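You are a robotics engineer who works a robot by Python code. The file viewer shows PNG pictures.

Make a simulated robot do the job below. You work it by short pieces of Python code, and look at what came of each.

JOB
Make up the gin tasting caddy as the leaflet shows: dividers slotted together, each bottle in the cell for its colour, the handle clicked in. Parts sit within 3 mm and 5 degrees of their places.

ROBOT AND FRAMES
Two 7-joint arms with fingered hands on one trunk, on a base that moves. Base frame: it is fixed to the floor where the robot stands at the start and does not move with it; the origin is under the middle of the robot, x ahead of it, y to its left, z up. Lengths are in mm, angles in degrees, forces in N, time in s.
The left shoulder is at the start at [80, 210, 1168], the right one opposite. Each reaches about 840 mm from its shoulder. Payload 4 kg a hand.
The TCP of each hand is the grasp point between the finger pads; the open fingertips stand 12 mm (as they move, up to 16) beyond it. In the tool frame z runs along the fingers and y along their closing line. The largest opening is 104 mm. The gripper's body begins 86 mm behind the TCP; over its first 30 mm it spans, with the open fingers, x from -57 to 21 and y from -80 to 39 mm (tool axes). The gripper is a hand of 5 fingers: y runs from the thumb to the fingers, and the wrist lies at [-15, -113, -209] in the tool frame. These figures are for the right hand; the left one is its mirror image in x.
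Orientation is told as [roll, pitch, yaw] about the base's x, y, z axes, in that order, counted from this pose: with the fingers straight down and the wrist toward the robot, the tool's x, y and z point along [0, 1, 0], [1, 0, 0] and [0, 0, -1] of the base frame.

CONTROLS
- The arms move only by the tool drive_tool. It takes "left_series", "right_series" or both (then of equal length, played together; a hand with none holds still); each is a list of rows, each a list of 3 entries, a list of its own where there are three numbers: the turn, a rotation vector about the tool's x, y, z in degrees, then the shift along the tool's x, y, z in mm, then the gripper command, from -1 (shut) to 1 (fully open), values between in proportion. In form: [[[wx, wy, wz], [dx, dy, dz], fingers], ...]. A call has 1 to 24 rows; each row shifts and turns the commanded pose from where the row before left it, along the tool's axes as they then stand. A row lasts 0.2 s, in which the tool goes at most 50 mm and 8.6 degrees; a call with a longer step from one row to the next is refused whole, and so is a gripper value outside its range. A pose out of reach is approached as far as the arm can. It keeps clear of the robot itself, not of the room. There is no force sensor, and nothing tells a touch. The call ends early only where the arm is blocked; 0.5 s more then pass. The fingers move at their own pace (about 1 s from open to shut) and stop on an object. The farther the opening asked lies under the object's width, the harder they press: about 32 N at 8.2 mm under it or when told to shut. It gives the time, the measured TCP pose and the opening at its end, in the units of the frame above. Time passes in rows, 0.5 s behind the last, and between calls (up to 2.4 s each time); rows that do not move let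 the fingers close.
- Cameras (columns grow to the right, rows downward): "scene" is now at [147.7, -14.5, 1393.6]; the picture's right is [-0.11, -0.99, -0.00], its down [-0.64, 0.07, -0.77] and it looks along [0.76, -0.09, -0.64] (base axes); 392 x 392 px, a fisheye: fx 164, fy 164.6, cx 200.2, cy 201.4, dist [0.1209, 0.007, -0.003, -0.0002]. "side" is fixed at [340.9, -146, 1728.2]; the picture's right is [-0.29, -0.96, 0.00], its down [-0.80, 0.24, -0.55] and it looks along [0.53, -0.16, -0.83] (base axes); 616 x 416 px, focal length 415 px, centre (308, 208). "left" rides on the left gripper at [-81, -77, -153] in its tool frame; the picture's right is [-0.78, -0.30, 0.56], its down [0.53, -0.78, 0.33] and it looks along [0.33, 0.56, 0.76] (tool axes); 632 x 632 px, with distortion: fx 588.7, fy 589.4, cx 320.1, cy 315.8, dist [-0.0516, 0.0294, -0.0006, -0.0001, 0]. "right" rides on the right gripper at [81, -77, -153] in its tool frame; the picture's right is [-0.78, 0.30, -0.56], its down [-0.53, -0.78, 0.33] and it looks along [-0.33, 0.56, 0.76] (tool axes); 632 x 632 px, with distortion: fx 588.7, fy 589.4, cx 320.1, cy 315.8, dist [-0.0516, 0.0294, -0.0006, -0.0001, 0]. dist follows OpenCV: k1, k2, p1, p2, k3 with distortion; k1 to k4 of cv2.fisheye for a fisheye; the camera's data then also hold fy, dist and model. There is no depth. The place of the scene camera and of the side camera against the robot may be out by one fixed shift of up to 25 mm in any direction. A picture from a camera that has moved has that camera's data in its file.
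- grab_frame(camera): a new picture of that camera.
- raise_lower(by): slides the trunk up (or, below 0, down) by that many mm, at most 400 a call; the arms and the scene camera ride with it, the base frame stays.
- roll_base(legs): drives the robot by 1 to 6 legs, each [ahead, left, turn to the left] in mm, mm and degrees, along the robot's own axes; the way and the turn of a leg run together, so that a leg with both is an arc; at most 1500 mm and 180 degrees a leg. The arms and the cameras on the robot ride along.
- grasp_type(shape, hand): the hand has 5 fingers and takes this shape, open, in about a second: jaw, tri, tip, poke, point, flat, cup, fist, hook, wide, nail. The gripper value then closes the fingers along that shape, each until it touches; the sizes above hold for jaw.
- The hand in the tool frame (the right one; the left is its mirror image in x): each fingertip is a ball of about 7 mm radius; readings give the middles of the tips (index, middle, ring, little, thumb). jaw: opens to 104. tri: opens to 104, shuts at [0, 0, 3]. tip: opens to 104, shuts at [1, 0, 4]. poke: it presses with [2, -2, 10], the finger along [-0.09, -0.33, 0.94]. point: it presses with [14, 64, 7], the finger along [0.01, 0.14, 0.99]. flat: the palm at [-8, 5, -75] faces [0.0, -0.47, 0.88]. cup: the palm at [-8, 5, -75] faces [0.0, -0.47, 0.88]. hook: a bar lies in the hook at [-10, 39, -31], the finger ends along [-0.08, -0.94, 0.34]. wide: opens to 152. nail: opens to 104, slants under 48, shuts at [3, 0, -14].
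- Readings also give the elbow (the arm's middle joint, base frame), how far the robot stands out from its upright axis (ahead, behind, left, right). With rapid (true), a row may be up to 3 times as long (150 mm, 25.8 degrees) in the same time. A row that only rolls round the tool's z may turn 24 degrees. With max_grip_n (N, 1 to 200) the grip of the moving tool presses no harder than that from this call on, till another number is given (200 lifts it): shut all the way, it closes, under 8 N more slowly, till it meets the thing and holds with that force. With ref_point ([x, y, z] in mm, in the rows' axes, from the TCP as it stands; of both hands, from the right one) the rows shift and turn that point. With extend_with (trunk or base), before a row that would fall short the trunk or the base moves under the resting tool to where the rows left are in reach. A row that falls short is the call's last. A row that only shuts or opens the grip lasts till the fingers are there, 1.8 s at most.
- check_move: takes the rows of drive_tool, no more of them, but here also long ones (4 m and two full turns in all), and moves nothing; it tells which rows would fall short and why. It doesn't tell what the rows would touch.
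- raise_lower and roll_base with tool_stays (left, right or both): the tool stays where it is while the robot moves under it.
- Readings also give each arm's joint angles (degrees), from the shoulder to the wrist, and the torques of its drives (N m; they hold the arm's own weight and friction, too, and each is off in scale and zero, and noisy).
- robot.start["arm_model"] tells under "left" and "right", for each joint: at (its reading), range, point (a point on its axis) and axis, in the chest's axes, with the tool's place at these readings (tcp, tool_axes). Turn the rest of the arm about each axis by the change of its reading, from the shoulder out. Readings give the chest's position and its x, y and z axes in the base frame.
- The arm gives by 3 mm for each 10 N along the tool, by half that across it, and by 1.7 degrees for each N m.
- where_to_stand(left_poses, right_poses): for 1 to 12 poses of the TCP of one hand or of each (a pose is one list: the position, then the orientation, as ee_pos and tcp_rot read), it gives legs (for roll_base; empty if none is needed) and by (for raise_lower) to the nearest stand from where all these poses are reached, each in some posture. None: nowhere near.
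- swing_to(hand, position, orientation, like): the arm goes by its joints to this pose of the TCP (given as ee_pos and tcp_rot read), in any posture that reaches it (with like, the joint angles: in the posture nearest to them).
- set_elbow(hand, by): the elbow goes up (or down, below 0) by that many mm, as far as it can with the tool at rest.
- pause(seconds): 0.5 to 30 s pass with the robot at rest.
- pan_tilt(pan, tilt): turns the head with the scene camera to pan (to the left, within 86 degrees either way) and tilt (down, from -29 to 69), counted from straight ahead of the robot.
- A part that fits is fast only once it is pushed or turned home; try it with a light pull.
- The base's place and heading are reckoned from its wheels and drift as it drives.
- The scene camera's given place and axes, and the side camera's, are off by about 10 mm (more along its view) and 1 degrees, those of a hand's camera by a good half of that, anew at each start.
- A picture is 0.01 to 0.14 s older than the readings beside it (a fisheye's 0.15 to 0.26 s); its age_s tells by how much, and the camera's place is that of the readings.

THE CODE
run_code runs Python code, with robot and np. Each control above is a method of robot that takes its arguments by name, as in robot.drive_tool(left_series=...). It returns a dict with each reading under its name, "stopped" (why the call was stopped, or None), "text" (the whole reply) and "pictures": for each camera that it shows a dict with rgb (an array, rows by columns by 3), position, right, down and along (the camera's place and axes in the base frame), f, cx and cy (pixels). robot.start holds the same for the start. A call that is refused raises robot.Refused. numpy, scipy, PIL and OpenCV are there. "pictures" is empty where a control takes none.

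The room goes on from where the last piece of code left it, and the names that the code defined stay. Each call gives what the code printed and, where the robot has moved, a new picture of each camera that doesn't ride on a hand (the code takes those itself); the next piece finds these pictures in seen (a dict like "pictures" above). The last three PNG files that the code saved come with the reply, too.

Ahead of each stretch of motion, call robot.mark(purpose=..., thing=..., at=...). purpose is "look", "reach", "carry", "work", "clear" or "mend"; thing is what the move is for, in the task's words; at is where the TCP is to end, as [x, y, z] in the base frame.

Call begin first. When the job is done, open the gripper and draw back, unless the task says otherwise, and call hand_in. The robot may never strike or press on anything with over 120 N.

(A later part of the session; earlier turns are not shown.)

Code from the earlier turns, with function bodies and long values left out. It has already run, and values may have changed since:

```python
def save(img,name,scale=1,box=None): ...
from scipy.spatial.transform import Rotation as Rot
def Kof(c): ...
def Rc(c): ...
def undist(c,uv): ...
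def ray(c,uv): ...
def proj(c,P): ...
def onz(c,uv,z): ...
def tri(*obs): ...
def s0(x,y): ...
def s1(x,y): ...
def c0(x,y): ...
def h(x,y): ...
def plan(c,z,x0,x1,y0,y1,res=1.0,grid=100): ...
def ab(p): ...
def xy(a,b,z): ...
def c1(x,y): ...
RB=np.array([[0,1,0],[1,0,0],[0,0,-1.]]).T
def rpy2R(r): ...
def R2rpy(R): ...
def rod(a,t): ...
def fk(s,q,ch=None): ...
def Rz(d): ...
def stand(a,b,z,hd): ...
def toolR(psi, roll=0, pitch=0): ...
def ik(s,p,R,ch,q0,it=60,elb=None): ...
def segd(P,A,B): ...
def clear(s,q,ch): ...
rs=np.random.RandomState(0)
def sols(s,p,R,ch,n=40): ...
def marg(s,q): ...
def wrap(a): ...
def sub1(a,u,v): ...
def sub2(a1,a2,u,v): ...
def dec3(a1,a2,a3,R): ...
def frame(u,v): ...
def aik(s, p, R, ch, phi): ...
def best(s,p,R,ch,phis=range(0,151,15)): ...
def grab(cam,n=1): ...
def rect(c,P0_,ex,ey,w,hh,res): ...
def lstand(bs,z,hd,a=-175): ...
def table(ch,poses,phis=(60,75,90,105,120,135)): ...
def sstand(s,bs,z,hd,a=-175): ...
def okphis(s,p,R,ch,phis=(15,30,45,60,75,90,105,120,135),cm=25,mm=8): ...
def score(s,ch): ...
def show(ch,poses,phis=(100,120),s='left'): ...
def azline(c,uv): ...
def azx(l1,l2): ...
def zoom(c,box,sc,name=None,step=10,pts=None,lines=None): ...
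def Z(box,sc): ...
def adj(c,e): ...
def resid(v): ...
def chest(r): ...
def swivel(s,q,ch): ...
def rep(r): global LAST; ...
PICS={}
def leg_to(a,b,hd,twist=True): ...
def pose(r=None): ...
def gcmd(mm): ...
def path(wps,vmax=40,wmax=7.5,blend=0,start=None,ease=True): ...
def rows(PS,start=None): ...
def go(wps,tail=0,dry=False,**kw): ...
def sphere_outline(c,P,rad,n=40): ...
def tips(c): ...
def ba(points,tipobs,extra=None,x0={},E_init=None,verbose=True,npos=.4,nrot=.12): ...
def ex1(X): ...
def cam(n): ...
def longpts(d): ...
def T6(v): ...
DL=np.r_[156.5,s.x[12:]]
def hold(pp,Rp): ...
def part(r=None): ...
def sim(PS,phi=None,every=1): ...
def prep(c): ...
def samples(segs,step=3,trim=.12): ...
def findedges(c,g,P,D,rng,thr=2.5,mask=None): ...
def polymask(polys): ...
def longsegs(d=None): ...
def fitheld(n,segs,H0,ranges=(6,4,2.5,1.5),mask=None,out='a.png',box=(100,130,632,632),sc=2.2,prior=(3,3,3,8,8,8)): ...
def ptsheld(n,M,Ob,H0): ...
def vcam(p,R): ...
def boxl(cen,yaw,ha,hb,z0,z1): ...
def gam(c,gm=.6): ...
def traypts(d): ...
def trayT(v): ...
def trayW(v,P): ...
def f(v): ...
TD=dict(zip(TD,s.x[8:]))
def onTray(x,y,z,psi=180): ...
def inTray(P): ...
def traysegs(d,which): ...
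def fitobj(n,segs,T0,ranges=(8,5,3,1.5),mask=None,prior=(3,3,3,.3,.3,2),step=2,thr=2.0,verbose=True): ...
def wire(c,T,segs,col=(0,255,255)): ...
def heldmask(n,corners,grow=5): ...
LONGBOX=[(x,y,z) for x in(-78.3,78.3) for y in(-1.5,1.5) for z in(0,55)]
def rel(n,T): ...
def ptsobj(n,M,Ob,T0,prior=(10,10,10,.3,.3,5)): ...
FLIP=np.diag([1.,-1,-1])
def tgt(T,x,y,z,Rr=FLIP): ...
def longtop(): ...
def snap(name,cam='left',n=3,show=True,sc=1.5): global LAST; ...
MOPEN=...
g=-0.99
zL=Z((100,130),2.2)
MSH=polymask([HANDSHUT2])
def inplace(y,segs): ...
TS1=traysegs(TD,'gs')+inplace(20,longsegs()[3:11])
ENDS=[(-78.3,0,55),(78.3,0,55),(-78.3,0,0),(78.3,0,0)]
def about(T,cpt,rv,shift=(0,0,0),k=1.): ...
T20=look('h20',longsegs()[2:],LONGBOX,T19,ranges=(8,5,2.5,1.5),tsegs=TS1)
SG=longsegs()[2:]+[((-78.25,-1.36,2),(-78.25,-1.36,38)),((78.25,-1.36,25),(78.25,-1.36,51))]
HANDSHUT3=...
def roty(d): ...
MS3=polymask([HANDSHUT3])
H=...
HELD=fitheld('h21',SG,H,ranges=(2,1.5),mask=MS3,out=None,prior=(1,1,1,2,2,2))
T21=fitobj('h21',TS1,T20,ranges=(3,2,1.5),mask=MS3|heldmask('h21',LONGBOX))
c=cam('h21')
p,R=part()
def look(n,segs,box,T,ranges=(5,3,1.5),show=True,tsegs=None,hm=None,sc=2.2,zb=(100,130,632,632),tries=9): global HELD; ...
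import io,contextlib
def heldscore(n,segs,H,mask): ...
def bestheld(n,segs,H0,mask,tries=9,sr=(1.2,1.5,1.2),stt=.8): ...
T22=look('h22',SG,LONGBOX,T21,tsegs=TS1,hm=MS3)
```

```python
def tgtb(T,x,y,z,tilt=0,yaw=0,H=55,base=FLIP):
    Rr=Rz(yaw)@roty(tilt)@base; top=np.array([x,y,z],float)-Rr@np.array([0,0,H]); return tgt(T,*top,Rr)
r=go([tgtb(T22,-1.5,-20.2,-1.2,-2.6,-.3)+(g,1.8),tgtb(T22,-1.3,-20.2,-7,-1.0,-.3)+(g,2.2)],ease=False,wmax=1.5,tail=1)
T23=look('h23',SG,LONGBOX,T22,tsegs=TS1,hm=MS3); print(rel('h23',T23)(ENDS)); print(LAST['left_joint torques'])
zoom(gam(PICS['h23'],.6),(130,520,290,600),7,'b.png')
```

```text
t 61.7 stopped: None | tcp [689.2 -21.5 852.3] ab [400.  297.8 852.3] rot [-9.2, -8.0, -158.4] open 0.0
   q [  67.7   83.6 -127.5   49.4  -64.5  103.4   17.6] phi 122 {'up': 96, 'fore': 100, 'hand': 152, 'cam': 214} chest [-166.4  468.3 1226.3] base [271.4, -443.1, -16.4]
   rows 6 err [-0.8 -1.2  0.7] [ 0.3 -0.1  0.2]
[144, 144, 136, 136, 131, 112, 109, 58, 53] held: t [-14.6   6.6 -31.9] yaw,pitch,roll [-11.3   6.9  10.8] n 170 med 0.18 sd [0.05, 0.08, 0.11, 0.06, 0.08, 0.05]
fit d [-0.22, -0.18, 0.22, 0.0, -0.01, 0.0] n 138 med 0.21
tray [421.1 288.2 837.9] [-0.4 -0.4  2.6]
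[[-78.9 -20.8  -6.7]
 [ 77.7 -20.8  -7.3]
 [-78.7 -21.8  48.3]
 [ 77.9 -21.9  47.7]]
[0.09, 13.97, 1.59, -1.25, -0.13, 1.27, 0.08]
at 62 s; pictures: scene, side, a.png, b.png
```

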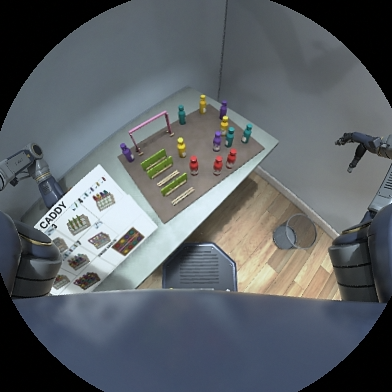

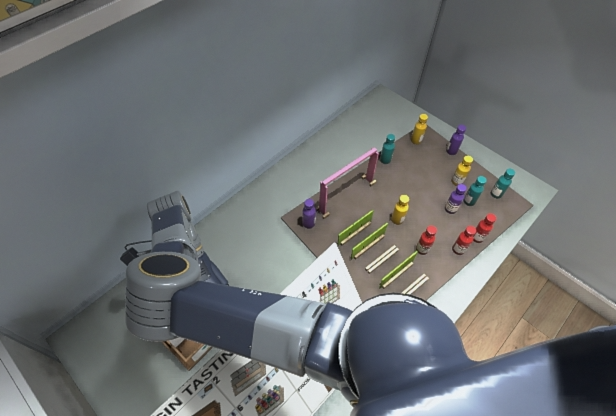

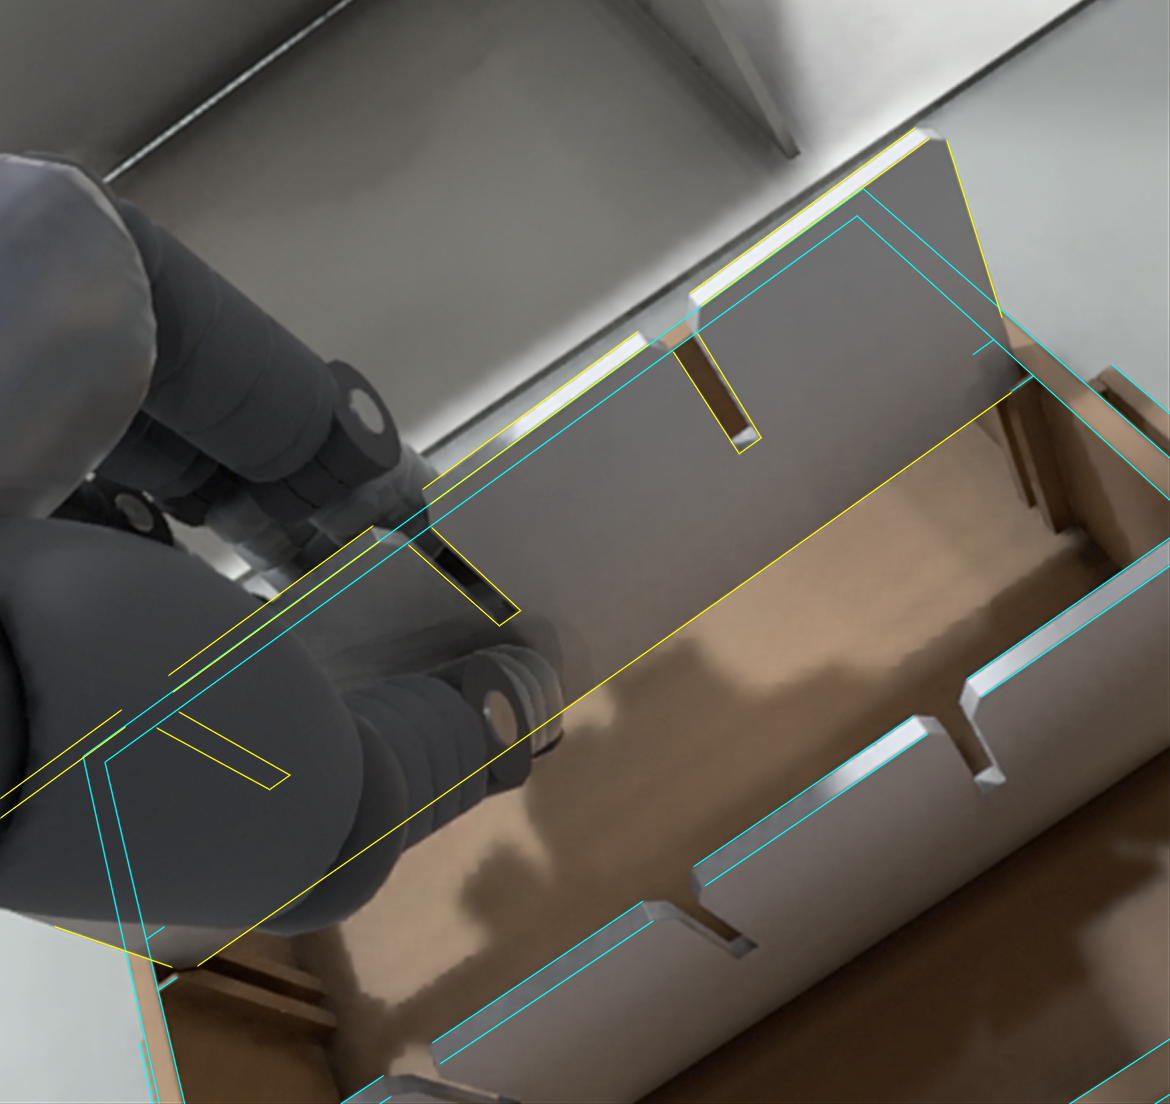

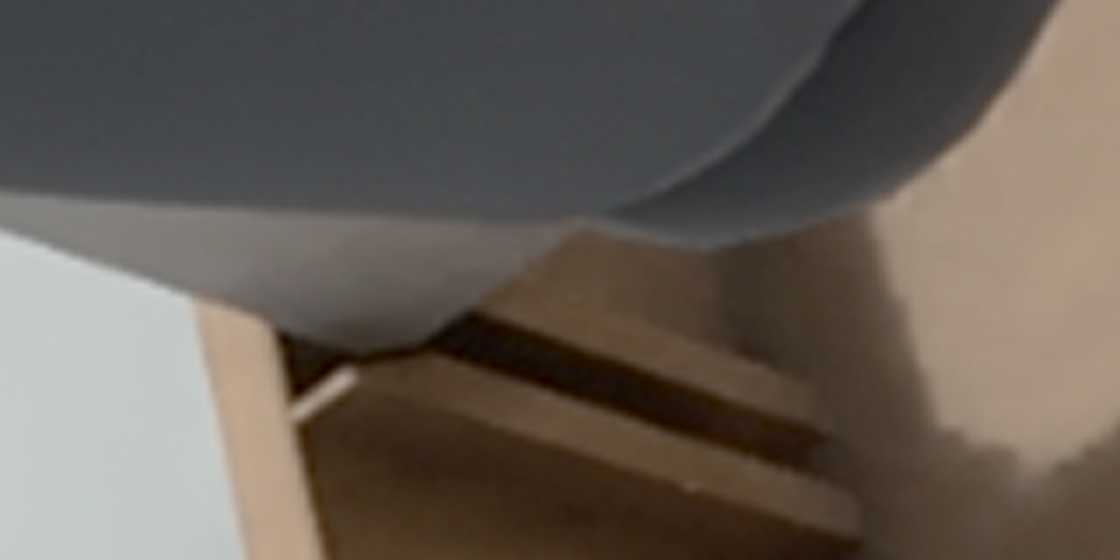

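```python
def toolray(n,uv):
    c=cam(n); p,R=pose(PICS[n]['read']); o,d=ray(c,uv); return R.T@(o-p),R.T@d
for nm,uv in dict(ipjoint=h(490,692),outer1=h(505,738),outer2=h(440,778),outer3=h(400,815),outer4=h(345,838),outer5=h(250,828),outer6=h(110,803),inner1=h(420,665),inner2=h(370,650),inner3=h(270,578),idxDIP=h(478,560),idxPIP=h(398,478)).items():
    o,d=toolray('h14',uv); x0=-8 if 'joint' in nm else (-14 if 'idx' in nm else 0); print(nm,o+d*(x0-o[0])/d[0])
```

```text
ipjoint [ -8.  -15.6 -13.3]
outer1 [  0.  -19.3   1.3]
outer2 [  0.  -29.3 -24.8]
outer3 [  0.  -36.1 -38.2]
outer4 [  0.  -39.9 -51.8]
outer5 [  0.  -39.  -68.9]
outer6 [  0.  -36.9 -88.6]
inner1 [  0.   -7.4 -20.9]
inner2 [  0.   -7.1 -34.9]
inner3 [  0.    1.5 -56.3]
idxDIP [-14.   10.3 -11.9]
idxPIP [-14.   22.5 -32.2]
at 62 s; pictures: none, as the robot has not moved
```

```python
robot.mark(purpose='carry',thing='the second long divider',at=list(map(float,xy(401,298,820))))
r=go([tgtb(T23,-.3,-20.3,-20)+(g,5)],ease=False)
T24=look('h24',SG[:-2]+[((-78.25,-1.36,2),(-78.25,-1.36,28))],LONGBOX,T23,tsegs=TS1,hm=MS3,tries=3); print(rel('h24',T24)(ENDS)); print(LAST['left_joint torques'])
```

```text
t 62.5 stopped: None | tcp [690.9 -21.4 839.9] ab [401.5 298.5 839.9] rot [-8.7, -9.5, -158.5] open 0.0
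   q [  65.9   81.  -128.    44.7  -64.6  104.3   15. ] phi 123 {'up': 85, 'fore': 92, 'hand': 161, 'cam': 223} chest [-166.3  466.6 1226.7] base [271.4, -443.1, -16.4]
   rows 3 err [ 0.5 -0.   1.2] [-0.3  0.4 -0. ]
[121, 95, 44] held: t [-13.8   5.8 -33. ] yaw,pitch,roll [-11.3   6.1   9.5] n 144 med 0.15 sd [0.13, 0.14, 0.22, 0.07, 0.19, 0.14]
fit d [0.66, -0.51, -0.41, -0.24, 0.09, -0.1] n 213 med 0.22
tray [420.6 288.9 837.5] [-0.6 -0.3  2.5]
[[-78.7 -19.8 -16.6]
 [ 77.8 -19.2 -19.5]
 [-77.7 -18.9  38.4]
 [ 78.9 -18.3  35.5]]
[0.4, 14.67, 1.17, -1.54, -0.41, 1.35, 0.1]
at 63 s; pictures: scene, side, a.png
```

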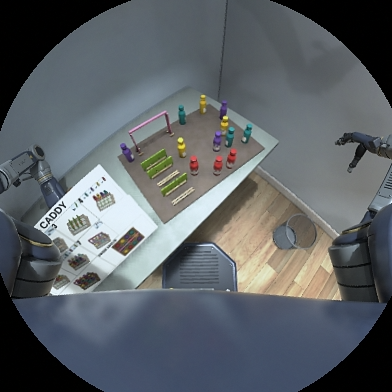

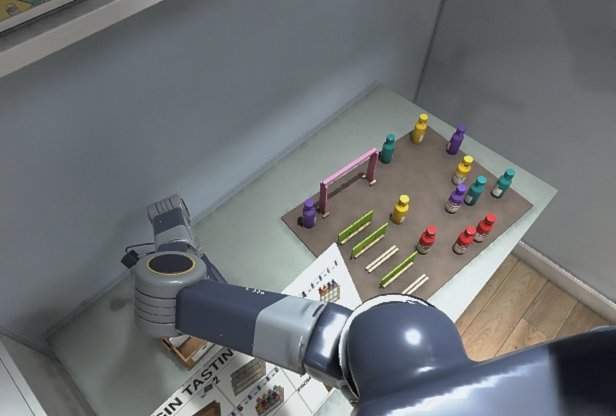

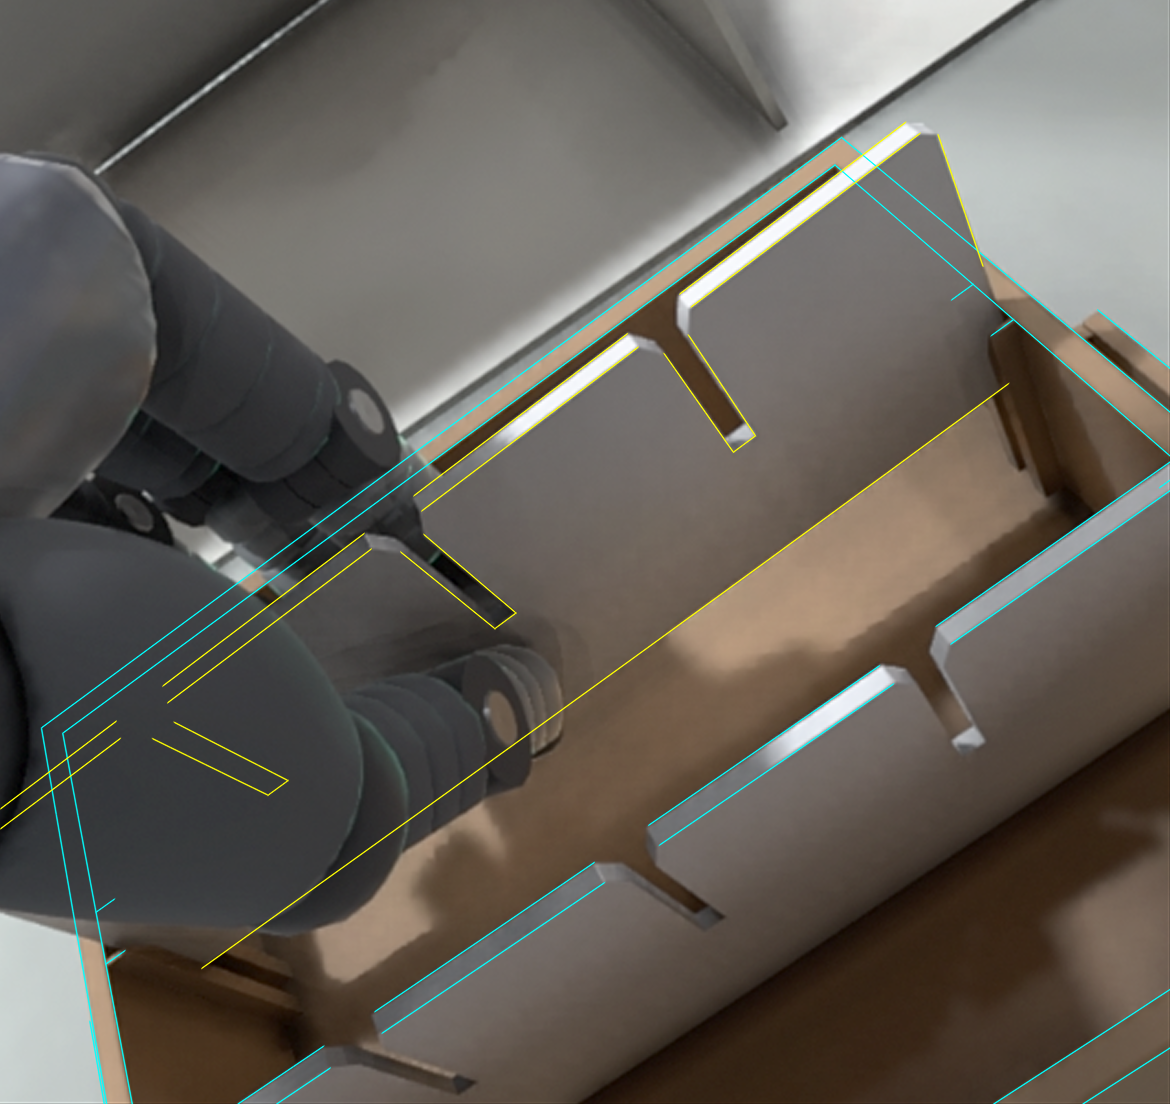

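```python
p,R=pose(); dx=T24[0]@np.array([.8,0,0])
r=go([(p+dx+[0,0,-4],R,g,4),(p+dx+[0,0,-20],R,g,6)],ease=False); print(LAST['left_joint torques'])
robot.mark(purpose='clear',thing='the second long divider',at=list(map(float,xy(405,330,915))))
r=robot.drive_tool(left_series=[[[0,0,0],[0,0,0],gcmd(10)]]); rep(r); print(r['left_fingertips'])
snap('h25',show=False); T25=fitobj('h25',TS1,T24,ranges=(4,3,1.5),mask=MSH); c=cam('h25')
zoom(gam(PICS['h25'],.7),(100,100,632,632),2.2,'a.png',lines=wire(c,T25,TS1)+wire(c,T25,inplace(-20,longtop()),(255,255,0)))
```

```text
t 63.8 stopped: None | tcp [689.9 -22.2 819.2] ab [400.3 298.7 819.2] rot [-8.7, -9.5, -158.5] open 0.0
   q [  64.5   78.  -128.6   40.9  -65.4  103.3   13.5] phi 123 {'up': 72, 'fore': 79, 'hand': 171, 'cam': 229} chest [-166.6  466.5 1226.7] base [271.4, -443.1, -16.4]
   rows 4 err [-1.3  0.1 -0.3] [-0.   0.  -0.1]
[0.31, 14.5, 1.24, -1.8, -0.65, 0.78, 0.07]
t 65.3 stopped: None | tcp [690.3 -19.2 818.8] ab [402.1 296.3 818.8] rot [-8.7, -9.2, -158.1] open 11.0
   q [  64.9   78.2 -128.5   41.2  -65.4  103.    13.7] phi 123 {'up': 71, 'fore': 78, 'hand': 171, 'cam': 227} chest [-167.8  467.2 1224.9] base [271.3, -443.1, -16.3]
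[[-6.1, 11.6, 3.7], [11.1, 10.1, 3.0], [27.0, 12.7, -0.1], [43.2, 14.2, -12.9], [0.6, -11.5, 2.2]]
fit d [0.1, -0.51, 0.06, -1.04, -0.31, -0.14] n 239 med 0.35
at 65 s; pictures: scene, side, a.png
```

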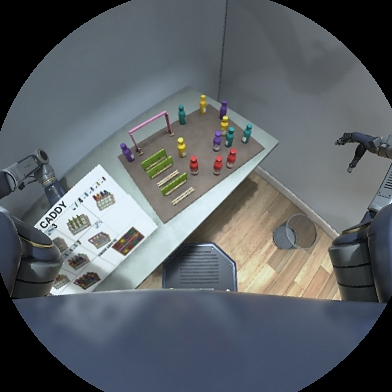

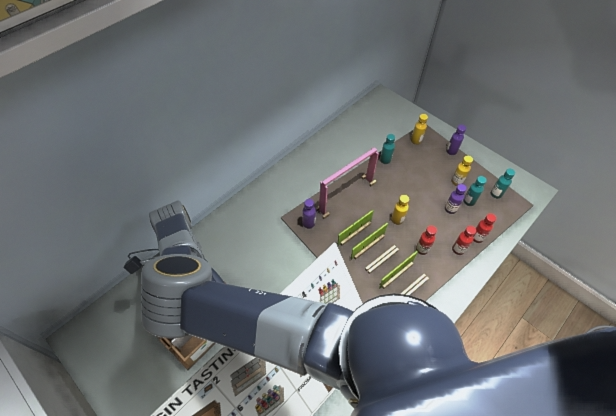

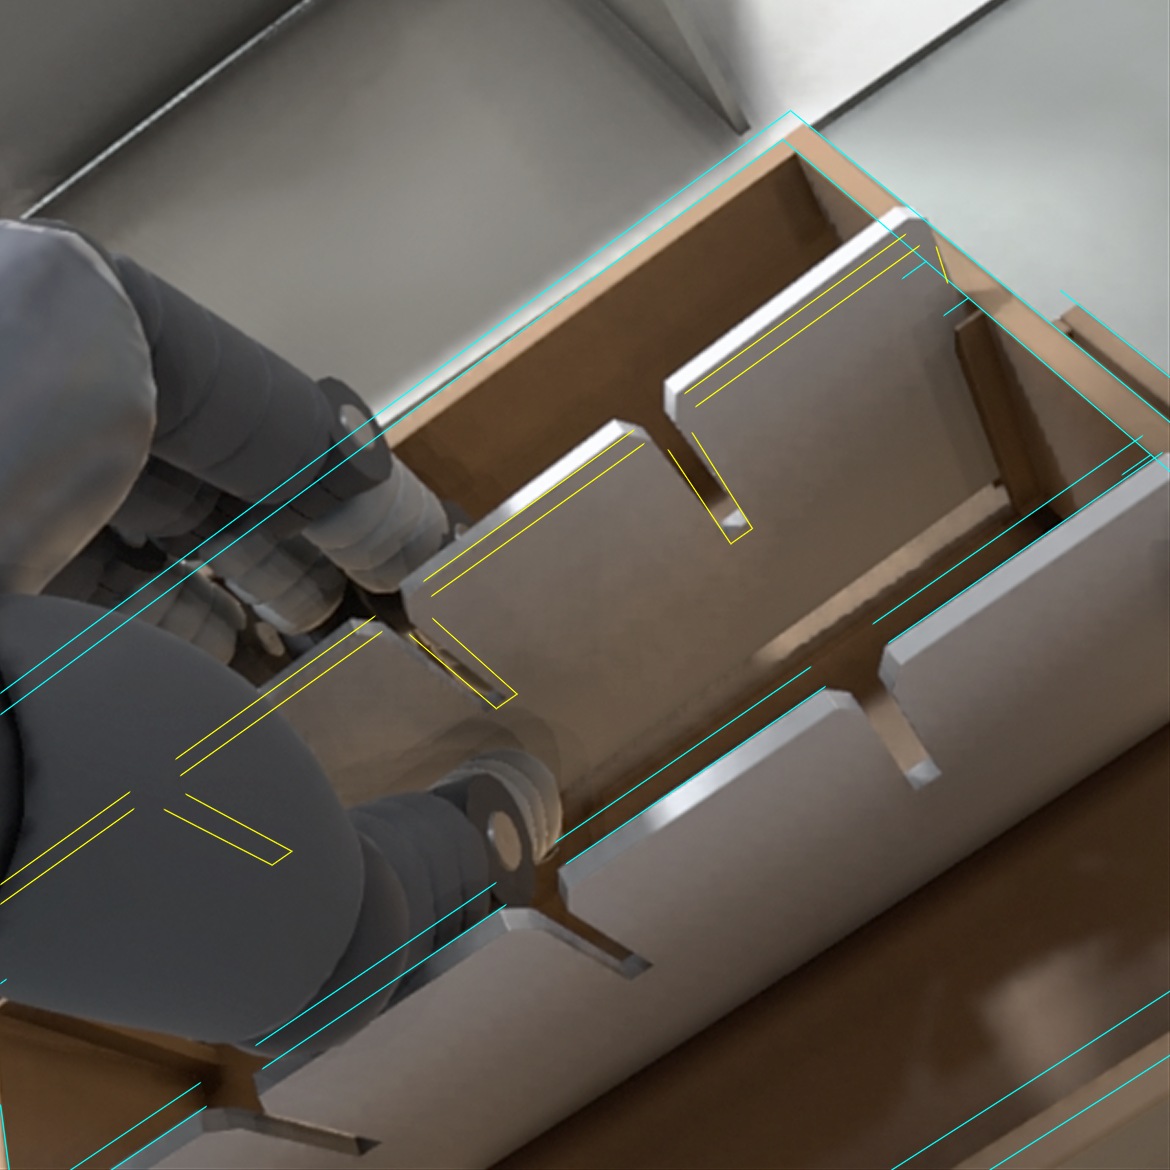

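```python
zM=Z((100,100),2.2); M=traypts(TD)
for k,v in longpts(DL).items(): M['B'+k]=(v[0],20-v[1],10-v[2])
T25=ptsobj('h25',M,dict(oFL=zM(802,124),iFL=zM(796,154),sLF=zM(1077,305),gLF2=zM(957,328),Bfm1=zM(884,646),Bfm2=zM(828,689),Bfc1=zM(560,866),Bfc2=zM(502,908),Bd1=zM(941,775),Bc1=zM(652,966)),T23,prior=(5,5,2,.5,.5,2))
T25=fitobj('h25',TS1,T25,ranges=(2.5,1.5),mask=MSH); print(ab(T25[1]),np.round(R2rpy(T25[0]@RB)+[0,0,61],2))
H=ptsheld('h25',longpts(DL),dict(fTL=zM(900,207),TL2=zM(928,219),fm1=zM(665,383),fm2=zM(615,419),d1=zM(747,520),fc2=zM(351,620),fc1=zM(402,584)),HELD)
HELD=fitheld('h25',longtop(),H,ranges=(2,1.5),mask=MS3,out=None,prior=(1,1,1,1,1,1)); print(rel('h25',T25)(ENDS)); p,R=part(); print(LAST['left_joint torques'])
zoom(gam(PICS['h25'],.7),(100,100,632,632),2.2,'a.png',lines=wire(c,T25,TS1)+wire(c,(R,p),longtop(),(255,255,0)))
```

```text
pts d [ 1.1  2.  -0.2 -0.4 -0.1 -0.4] res [ 0.3 -0.1 -0.7 -0.6 -0.2  0.2  0.2  1.1  0.3 -0.4 -3.1 -0.2  0.3  0.  -0.6 -0.6  0.3  0.6  2.   0.3]
fit d [-0.25, -0.03, -0.03, -0.0, 0.06, -0.02] n 265 med 0.22
[423.2 289.  837.6] [-0.8 -0.5  2.1]
held: t [-11.3   4.5 -33. ] yaw,pitch,roll [-10.6   6.5   8.7] n 89 med 0.11 sd [0.09, 0.14, 0.21, 0.53, 0.19, 0.15]
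[[-79.  -20.6 -36.8]
 [ 77.5 -20.3 -42. ]
 [-77.1 -20.3  18.2]
 [ 79.4 -20.1  12.9]]
[-0.78, 14.63, 2.11, -1.0, 0.2, 0.3, -0.03]
at 65 s; pictures: a.png
```

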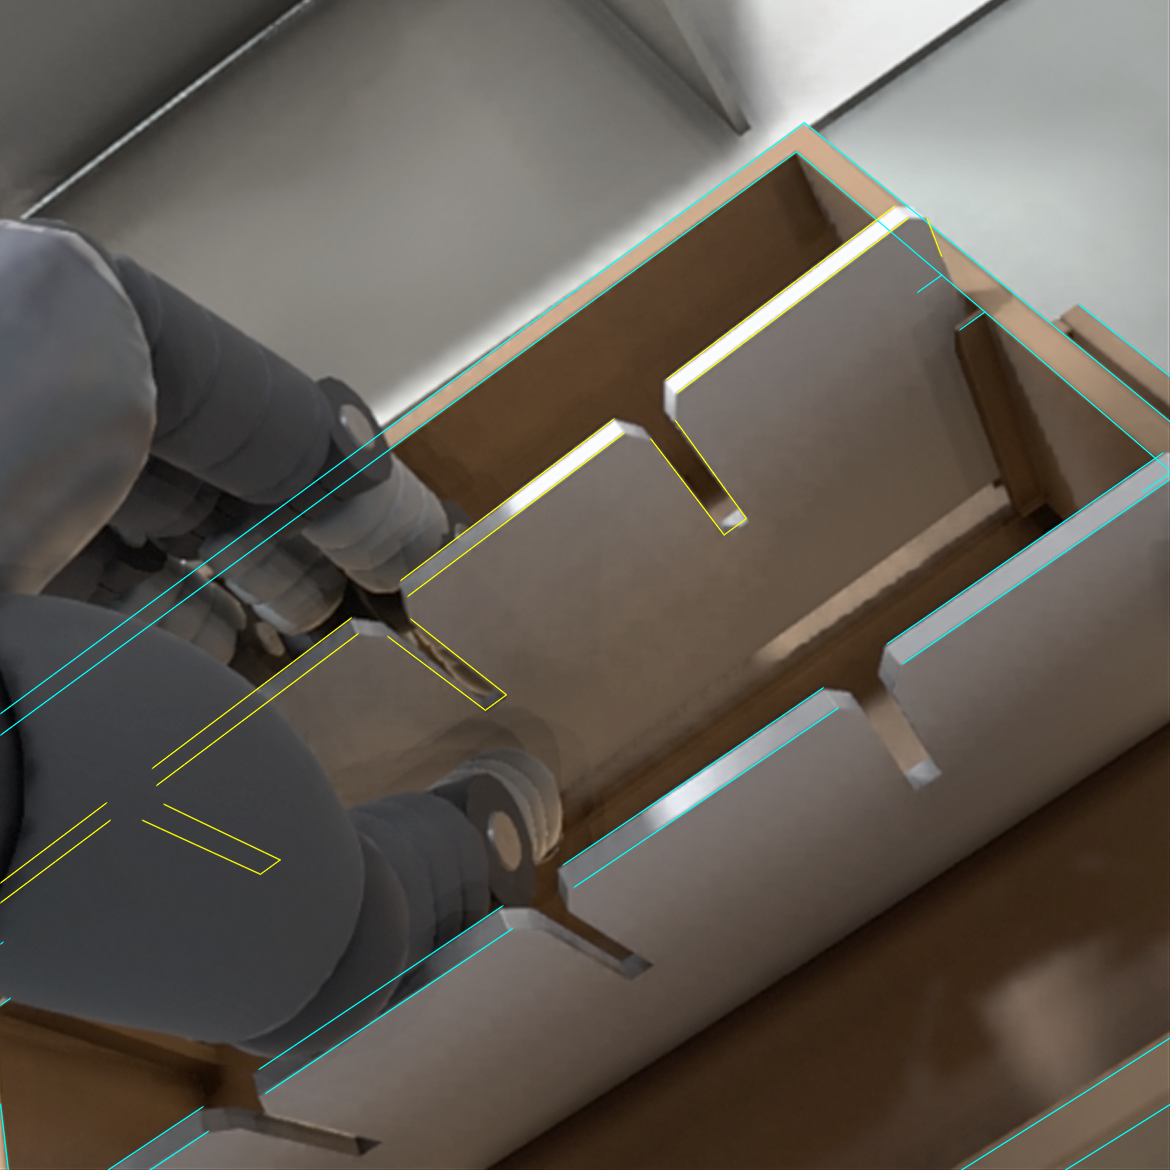

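```python
robot.mark(purpose='mend',thing='the second long divider',at=list(map(float,T25[1]+T25[0]@np.array([-35,-20,0.]))))
def TP(T,x,y,z): return T[1]+T[0]@np.array([x,y,z],float)
p,R=pose(); Rg=toolR(182.2-4)
r=go([(p+[0,0,14],R,gcmd(14),10),(TP(T25,-32,-20.5,6),Rg,gcmd(18),16)],blend=.5,wmax=4,tail=1)
snap('h26',show=False); T26=fitobj('h26',TS1,T25,ranges=(4,3,1.5),mask=MOPEN); print(ab(T26[1]),np.round(R2rpy(T26[0]@RB)+[0,0,61],2)); c=cam('h26')
zoom(gam(PICS['h26'],.7),(100,100,632,632),2.2,'a.png',lines=wire(c,T26,TS1)+wire(c,T26,inplace(-20,longtop()),(255,255,0)))
```

```text
t 66.9 stopped: None | tcp [673.1  12.9 842.1] ab [402.6 259.9 842.1] rot [0.2, -0.1, -153.3] open 19.4
   q [  80.5   85.1 -124.9   54.2  -63.8   95.3   11.5] phi 120 {'up': 99, 'fore': 88, 'hand': 146, 'cam': 193} chest [-168.1  467.  1225.5] base [271.4, -443.1, -16.4]
   rows 7 err [ 1.9 -1.4 -1.6] [-0.2 -0.  -0.5]
fit d [-0.73, 0.12, 1.0, -1.57, 1.26, -0.95] n 230 med 0.26
[423.3 288.3 838.6] [-2.4  0.8  1.1]
at 67 s; pictures: scene, side, a.png
```

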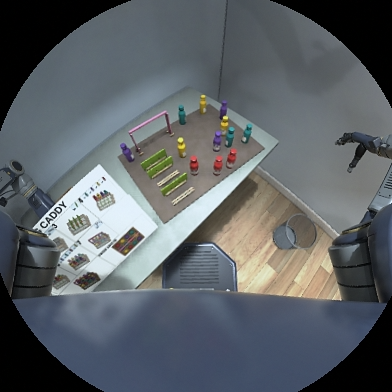

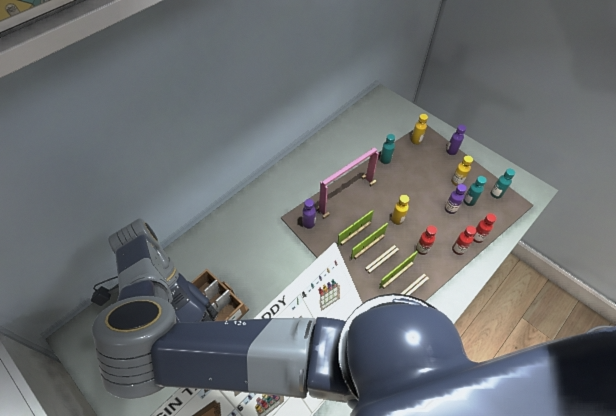

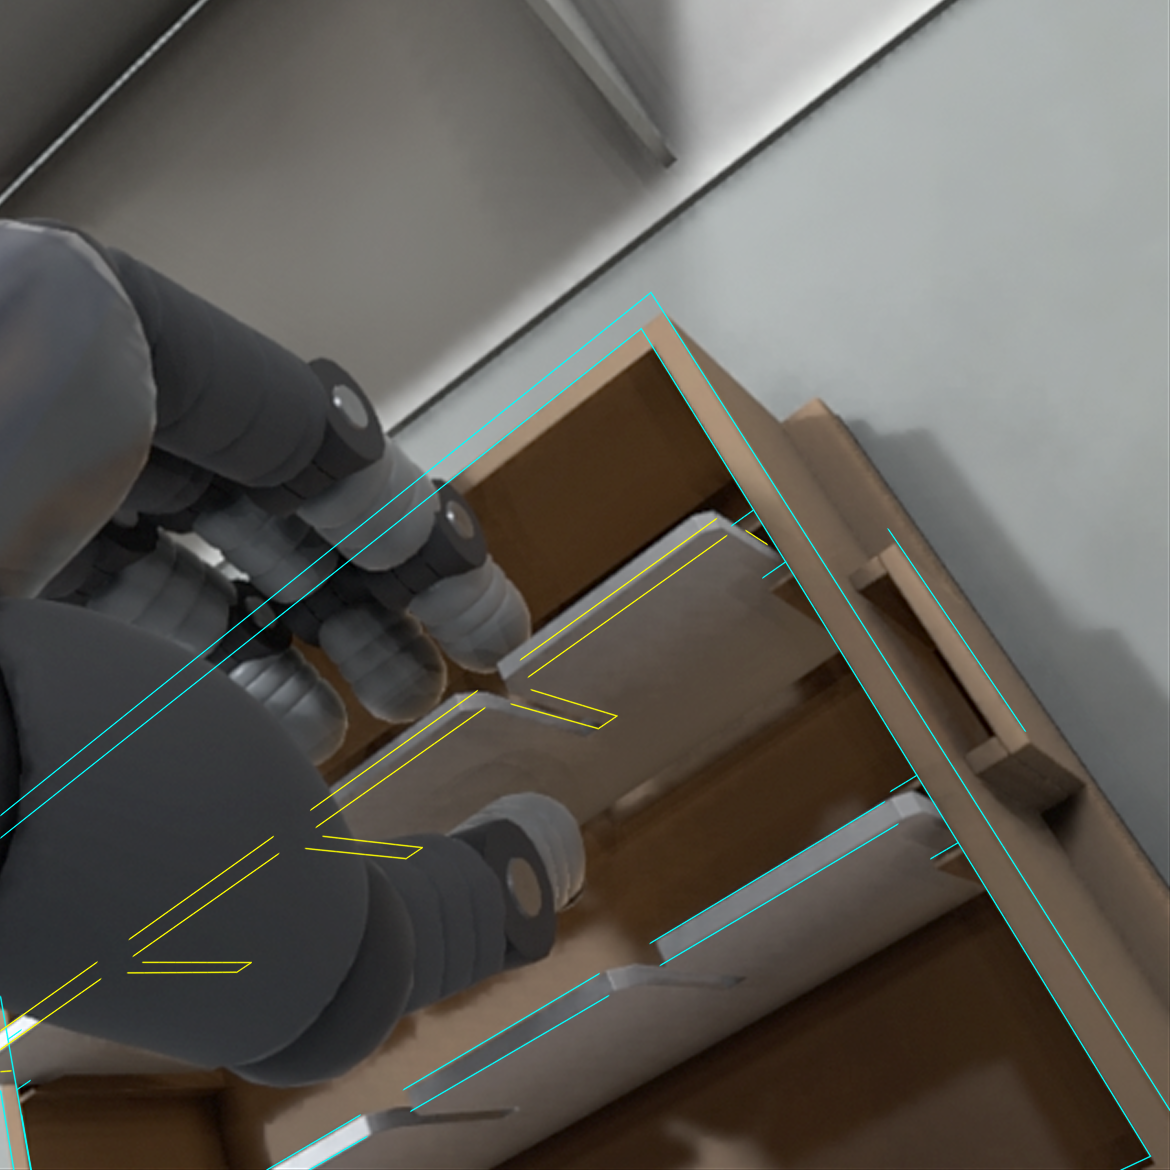

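```python
def objscore(n,segs,T,mask):
    c=cam(n); P,D,I=samples(segs,2); Wp=P@T[0].T+T[1]
    m,nn,ok=findedges(c,prep(PICS[n]),Wp,D@T[0].T,1.5,mask=mask,thr=2); d=np.abs(((proj(c,Wp)-m)*nn).sum(1)); return np.exp(-.5*(d[ok]/.6)**2).sum()
def level(T):
    yaw=np.degrees(np.arctan2(T[0][1,0],T[0][0,0])); return Rz(yaw),T[1].copy()
def bestobj(n,segs,T0,mask,tries=16,sx=(2,2,.6),sy=.8,prior=(4,4,1.5,.15,.15,2)):
    res=[]
    for i in range(tries):
        T=T0 if i==0 else (Rz(rs.randn()*sy)@T0[0],T0[1]+rs.randn(3)*np.array(sx))
        try: T=fitobj(n,segs,T,ranges=(7,4,2.5,1.5) if i%2 else (4,2.5,1.5),mask=mask,prior=prior,verbose=False)
        except Exception: continue
        res.append((objscore(n,segs,T,mask),T))
    res.sort(key=lambda x:-x[0]); T=res[0][1]; print([round(x[0]) for x in res[:8]],'at',ab(T[1]),np.round(Rot.from_matrix(T[0]).as_euler('xyz',degrees=True)+[0,0,61],2).tolist()); return T
T26=bestobj('h26',TS1,level(T25),MOPEN)
TPl=bestobj('h26',longtop(),(T26[0]@roty(1.5)@FLIP,TP(T26,0,-20,14)),MOPEN,sx=(.7,.7,3),sy=.2,prior=(1,1,5,1,3,.5))
print((np.array(ENDS)@TPl[0].T+TPl[1]-T26[1])@T26[0])
zoom(gam(PICS['h26'],.7),(100,100,632,632),2.2,'a.png',lines=wire(c,T26,TS1)+wire(c,TPl,longtop(),(255,255,0)))
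```

```text
[219, 219, 219, 219, 219, 219, 219, 219] at [423.9 288.6 837.4] [0.44, -0.12, 1.61]
[58, 58, 58, 58, 57, 48, 48, 46] at [404.4 290.3 852.4] [-179.58, 1.57, 1.7]
[[-78.8 -19.5 -37.5]
 [ 77.8 -19.3 -42.2]
 [-77.1 -19.5  17.4]
 [ 79.4 -19.3  12.8]]
at 67 s; pictures: a.png
```

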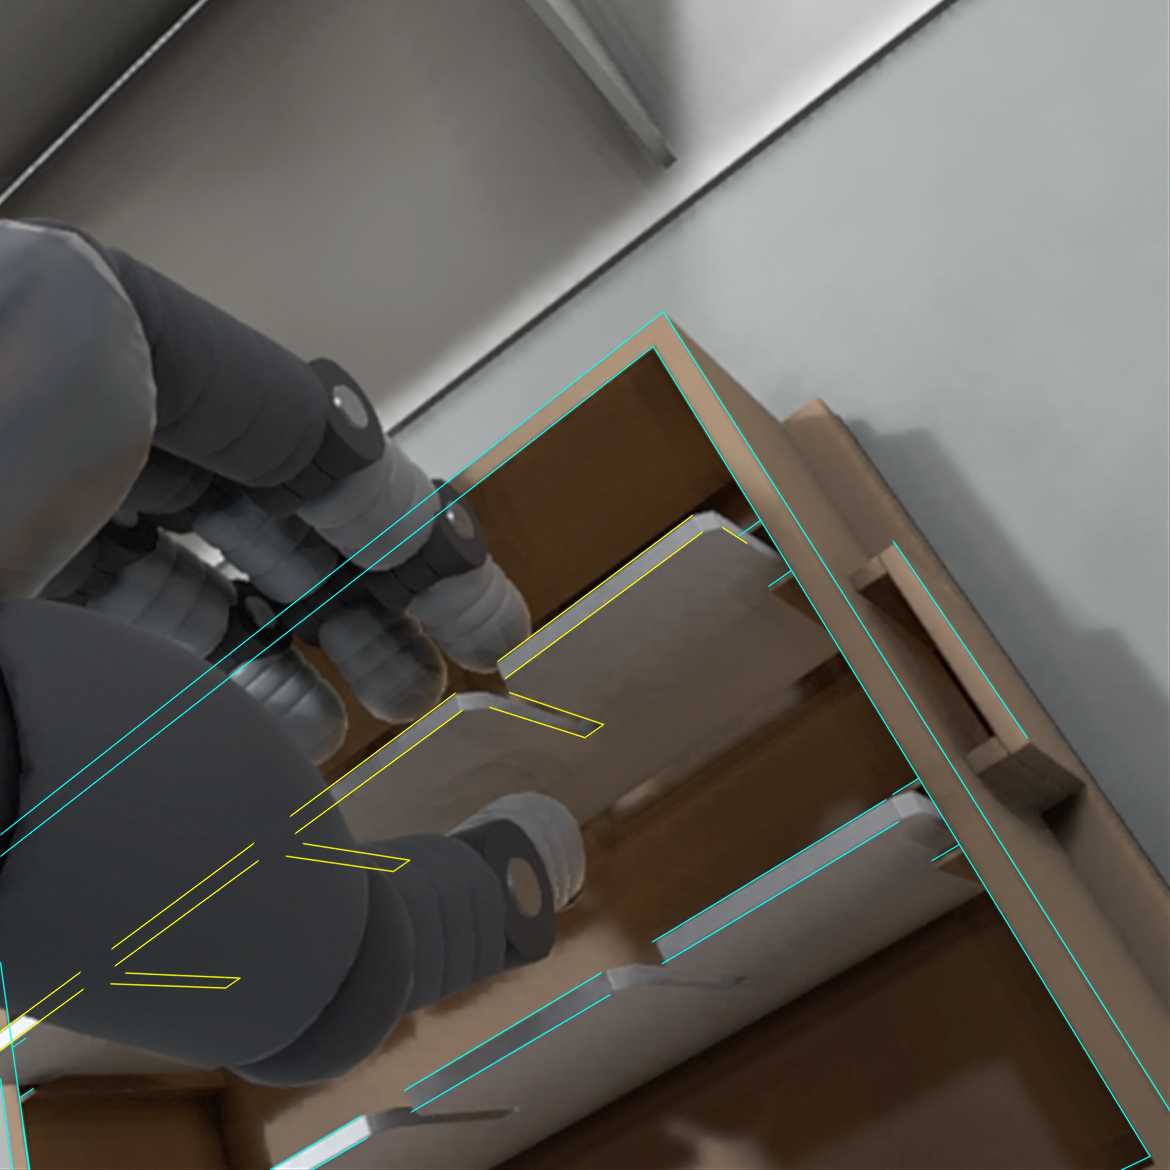

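```python
r=robot.drive_tool(left_series=[[[0,0,0],[0,0,0],g]]); rep(r); print(r['left_joint torques'])
W=[about(T26,(-30,-20,6),(0,-1.7,0),(0,0,-8.5),1)+(g,3)]
r=go(W,ease=False,tail=1); print(r['left_joint torques'])
snap('h27',show=False); T27=bestobj('h27',TS1,level(T26),MSH,tries=8); c=cam('h27')
TPl=bestobj('h27',longtop(),(T27[0]@FLIP,TP(T27,0,-20,10)),MSH,sx=(.7,.7,2),sy=.2,prior=(1,1,5,1,3,.5))
print((np.array(ENDS)@TPl[0].T+TPl[1]-T27[1])@T27[0])
zoom(gam(PICS['h27'],.7),(100,100,632,632),2.2,'a.png',lines=wire(c,T27,TS1)+wire(c,TPl,longtop(),(255,255,0)))
```

```text
t 68.2 stopped: None | tcp [672.9  12.5 841.6] ab [402.2 260.1 841.6] rot [0.2, -0.2, -153.4] open 0.0
   q [  80.5   85.  -125.    54.2  -63.8   95.4   11.5] phi 120 {'up': 99, 'fore': 87, 'hand': 146, 'cam': 193} chest [-168.   467.2 1225.5] base [271.4, -443.1, -16.4]
[-0.53, 14.65, 2.48, -1.3, 0.07, 0.94, 0.12]
t 69.3 stopped: None | tcp [672.2  12.2 835. ] ab [401.5 260.  835. ] rot [1.6, -0.1, -153.4] open 0.0
   q [  80.7   83.9 -124.8   52.7  -63.7   95.1    9.5] phi 119 {'up': 93, 'fore': 82, 'hand': 150, 'cam': 195} chest [-168.7  467.2 1225.5] base [271.4, -443.1, -16.4]
   rows 4 err [-0.8 -0.3  1.9] [0.3 0.1 0. ]
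[-0.51, 14.37, 2.81, -1.31, 0.22, 0.24, 0.13]
[226, 188, 156, 155, 124, 122, 89, 83] at [423.7 288.9 837.6] [0.39, -0.08, 1.68]
[69, 66, 65, 65, 65, 64, 64, 64] at [405.2 289.1 848.1] [-177.4, -0.3, 1.78]
[[-78.4 -16.4 -44.7]
 [ 78.2 -16.1 -44.1]
 [-78.6 -18.5  10.3]
 [ 78.  -18.3  10.9]]
at 69 s; pictures: scene, side, a.png
```

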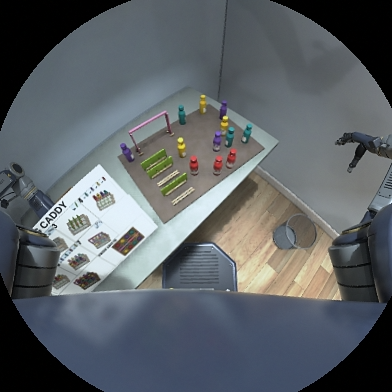

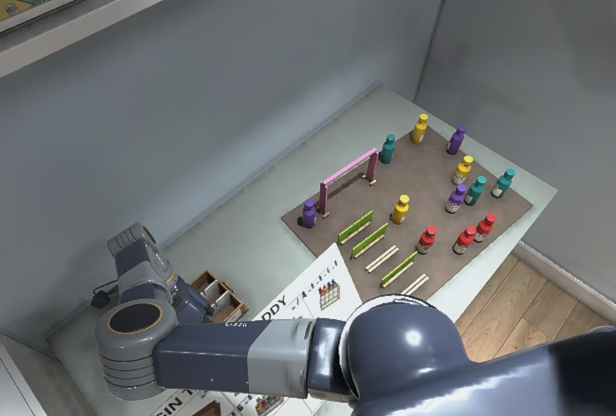

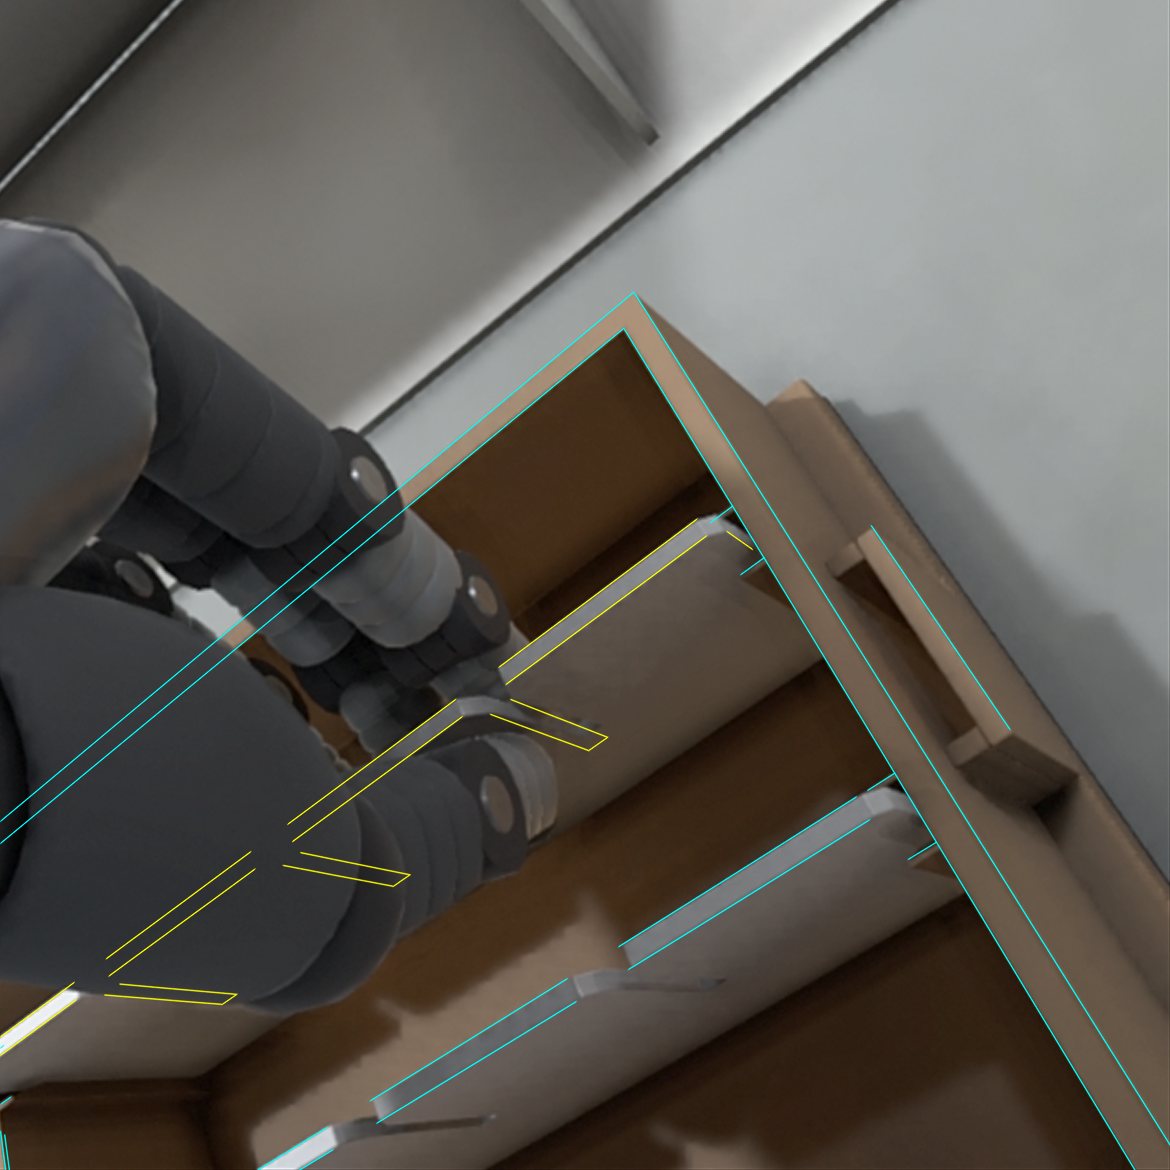

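```python
robot.mark(purpose='clear',thing='the second long divider',at=list(map(float,xy(410,345,925))))
p,R=pose()
r=robot.drive_tool(left_series=rows([(p+[0,0,1.5],R,gcmd(16)),(p+[0,0,1.5],R,gcmd(16))])); rep(r)
p,R=pose()
r=go([(p+[0,0,40],R,gcmd(18),22),(xy(408,330,925),toolR(172),gcmd(18))],blend=.6,tail=1)
TS2=TS1+inplace(-20,longsegs()[3:11])
snap('h28',show=False); T28=bestobj('h28',traysegs(TD,'gs'),level(T27),MOPEN,tries=8); c=cam('h28')
for y in (20,-20):
    TPl=bestobj('h28',longtop(),(T28[0]@FLIP,TP(T28,0,y,10)),MOPEN,sx=(.7,.7,1),sy=.2,prior=(1,1,2,.3,1,.5),tries=6)
    print((np.array(ENDS[2:])@TPl[0].T+TPl[1]-T28[1])@T28[0])
zoom(gam(PICS['h28'],.7),(200,150,632,632),2.5,'a.png',lines=wire(c,T28,TS2))
```

```text
t 70.3 stopped: None | tcp [672.9  13.8 835. ] ab [402.9 259.  835. ] rot [1.8, -0.1, -153.2] open 13.9
   q [  80.8   83.9 -124.8   52.7  -63.7   95.     9.6] phi 119 {'up': 93, 'fore': 82, 'hand': 150, 'cam': 196} chest [-167.8  467.1 1225.5] base [271.4, -443.1, -16.4]
t 71.9 stopped: None | tcp [709.  -45.9 929.6] ab [405.5 328.7 929.6] rot [-0.3, 0.2, -159.0] open 16.8
   q [  75.9   95.4 -119.    64.9  -59.   101.2   20. ] phi 118 {'up': 145, 'fore': 145, 'hand': 113, 'cam': 198} chest [-167.9  467.1 1225.5] base [271.4, -443.1, -16.3]
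   rows 6 err [-2.8 -0.1  4.6] [ 0.3 -0.1  0. ]
   camera reading differs by [ 0.8 -1.4 -1.8]
[243, 242, 242, 242, 242, 242, 239, 126] at [423.5 288.8 838.4] [-0.56, 0.03, 1.59]
[116, 116, 116, 116, 115, 103] at [442.7 287.6 848.6] [179.48, -0.3, 1.69]
[[-78.9  19.   10. ]
 [ 77.7  19.3  10.9]]
[156, 156, 155, 155, 155, 98] at [403.1 289.1 849.3] [-179.96, -0.24, 1.67]
[[-78.5 -20.6  10.3]
 [ 78.1 -20.4  11. ]]
at 72 s; pictures: scene, side, a.png
```

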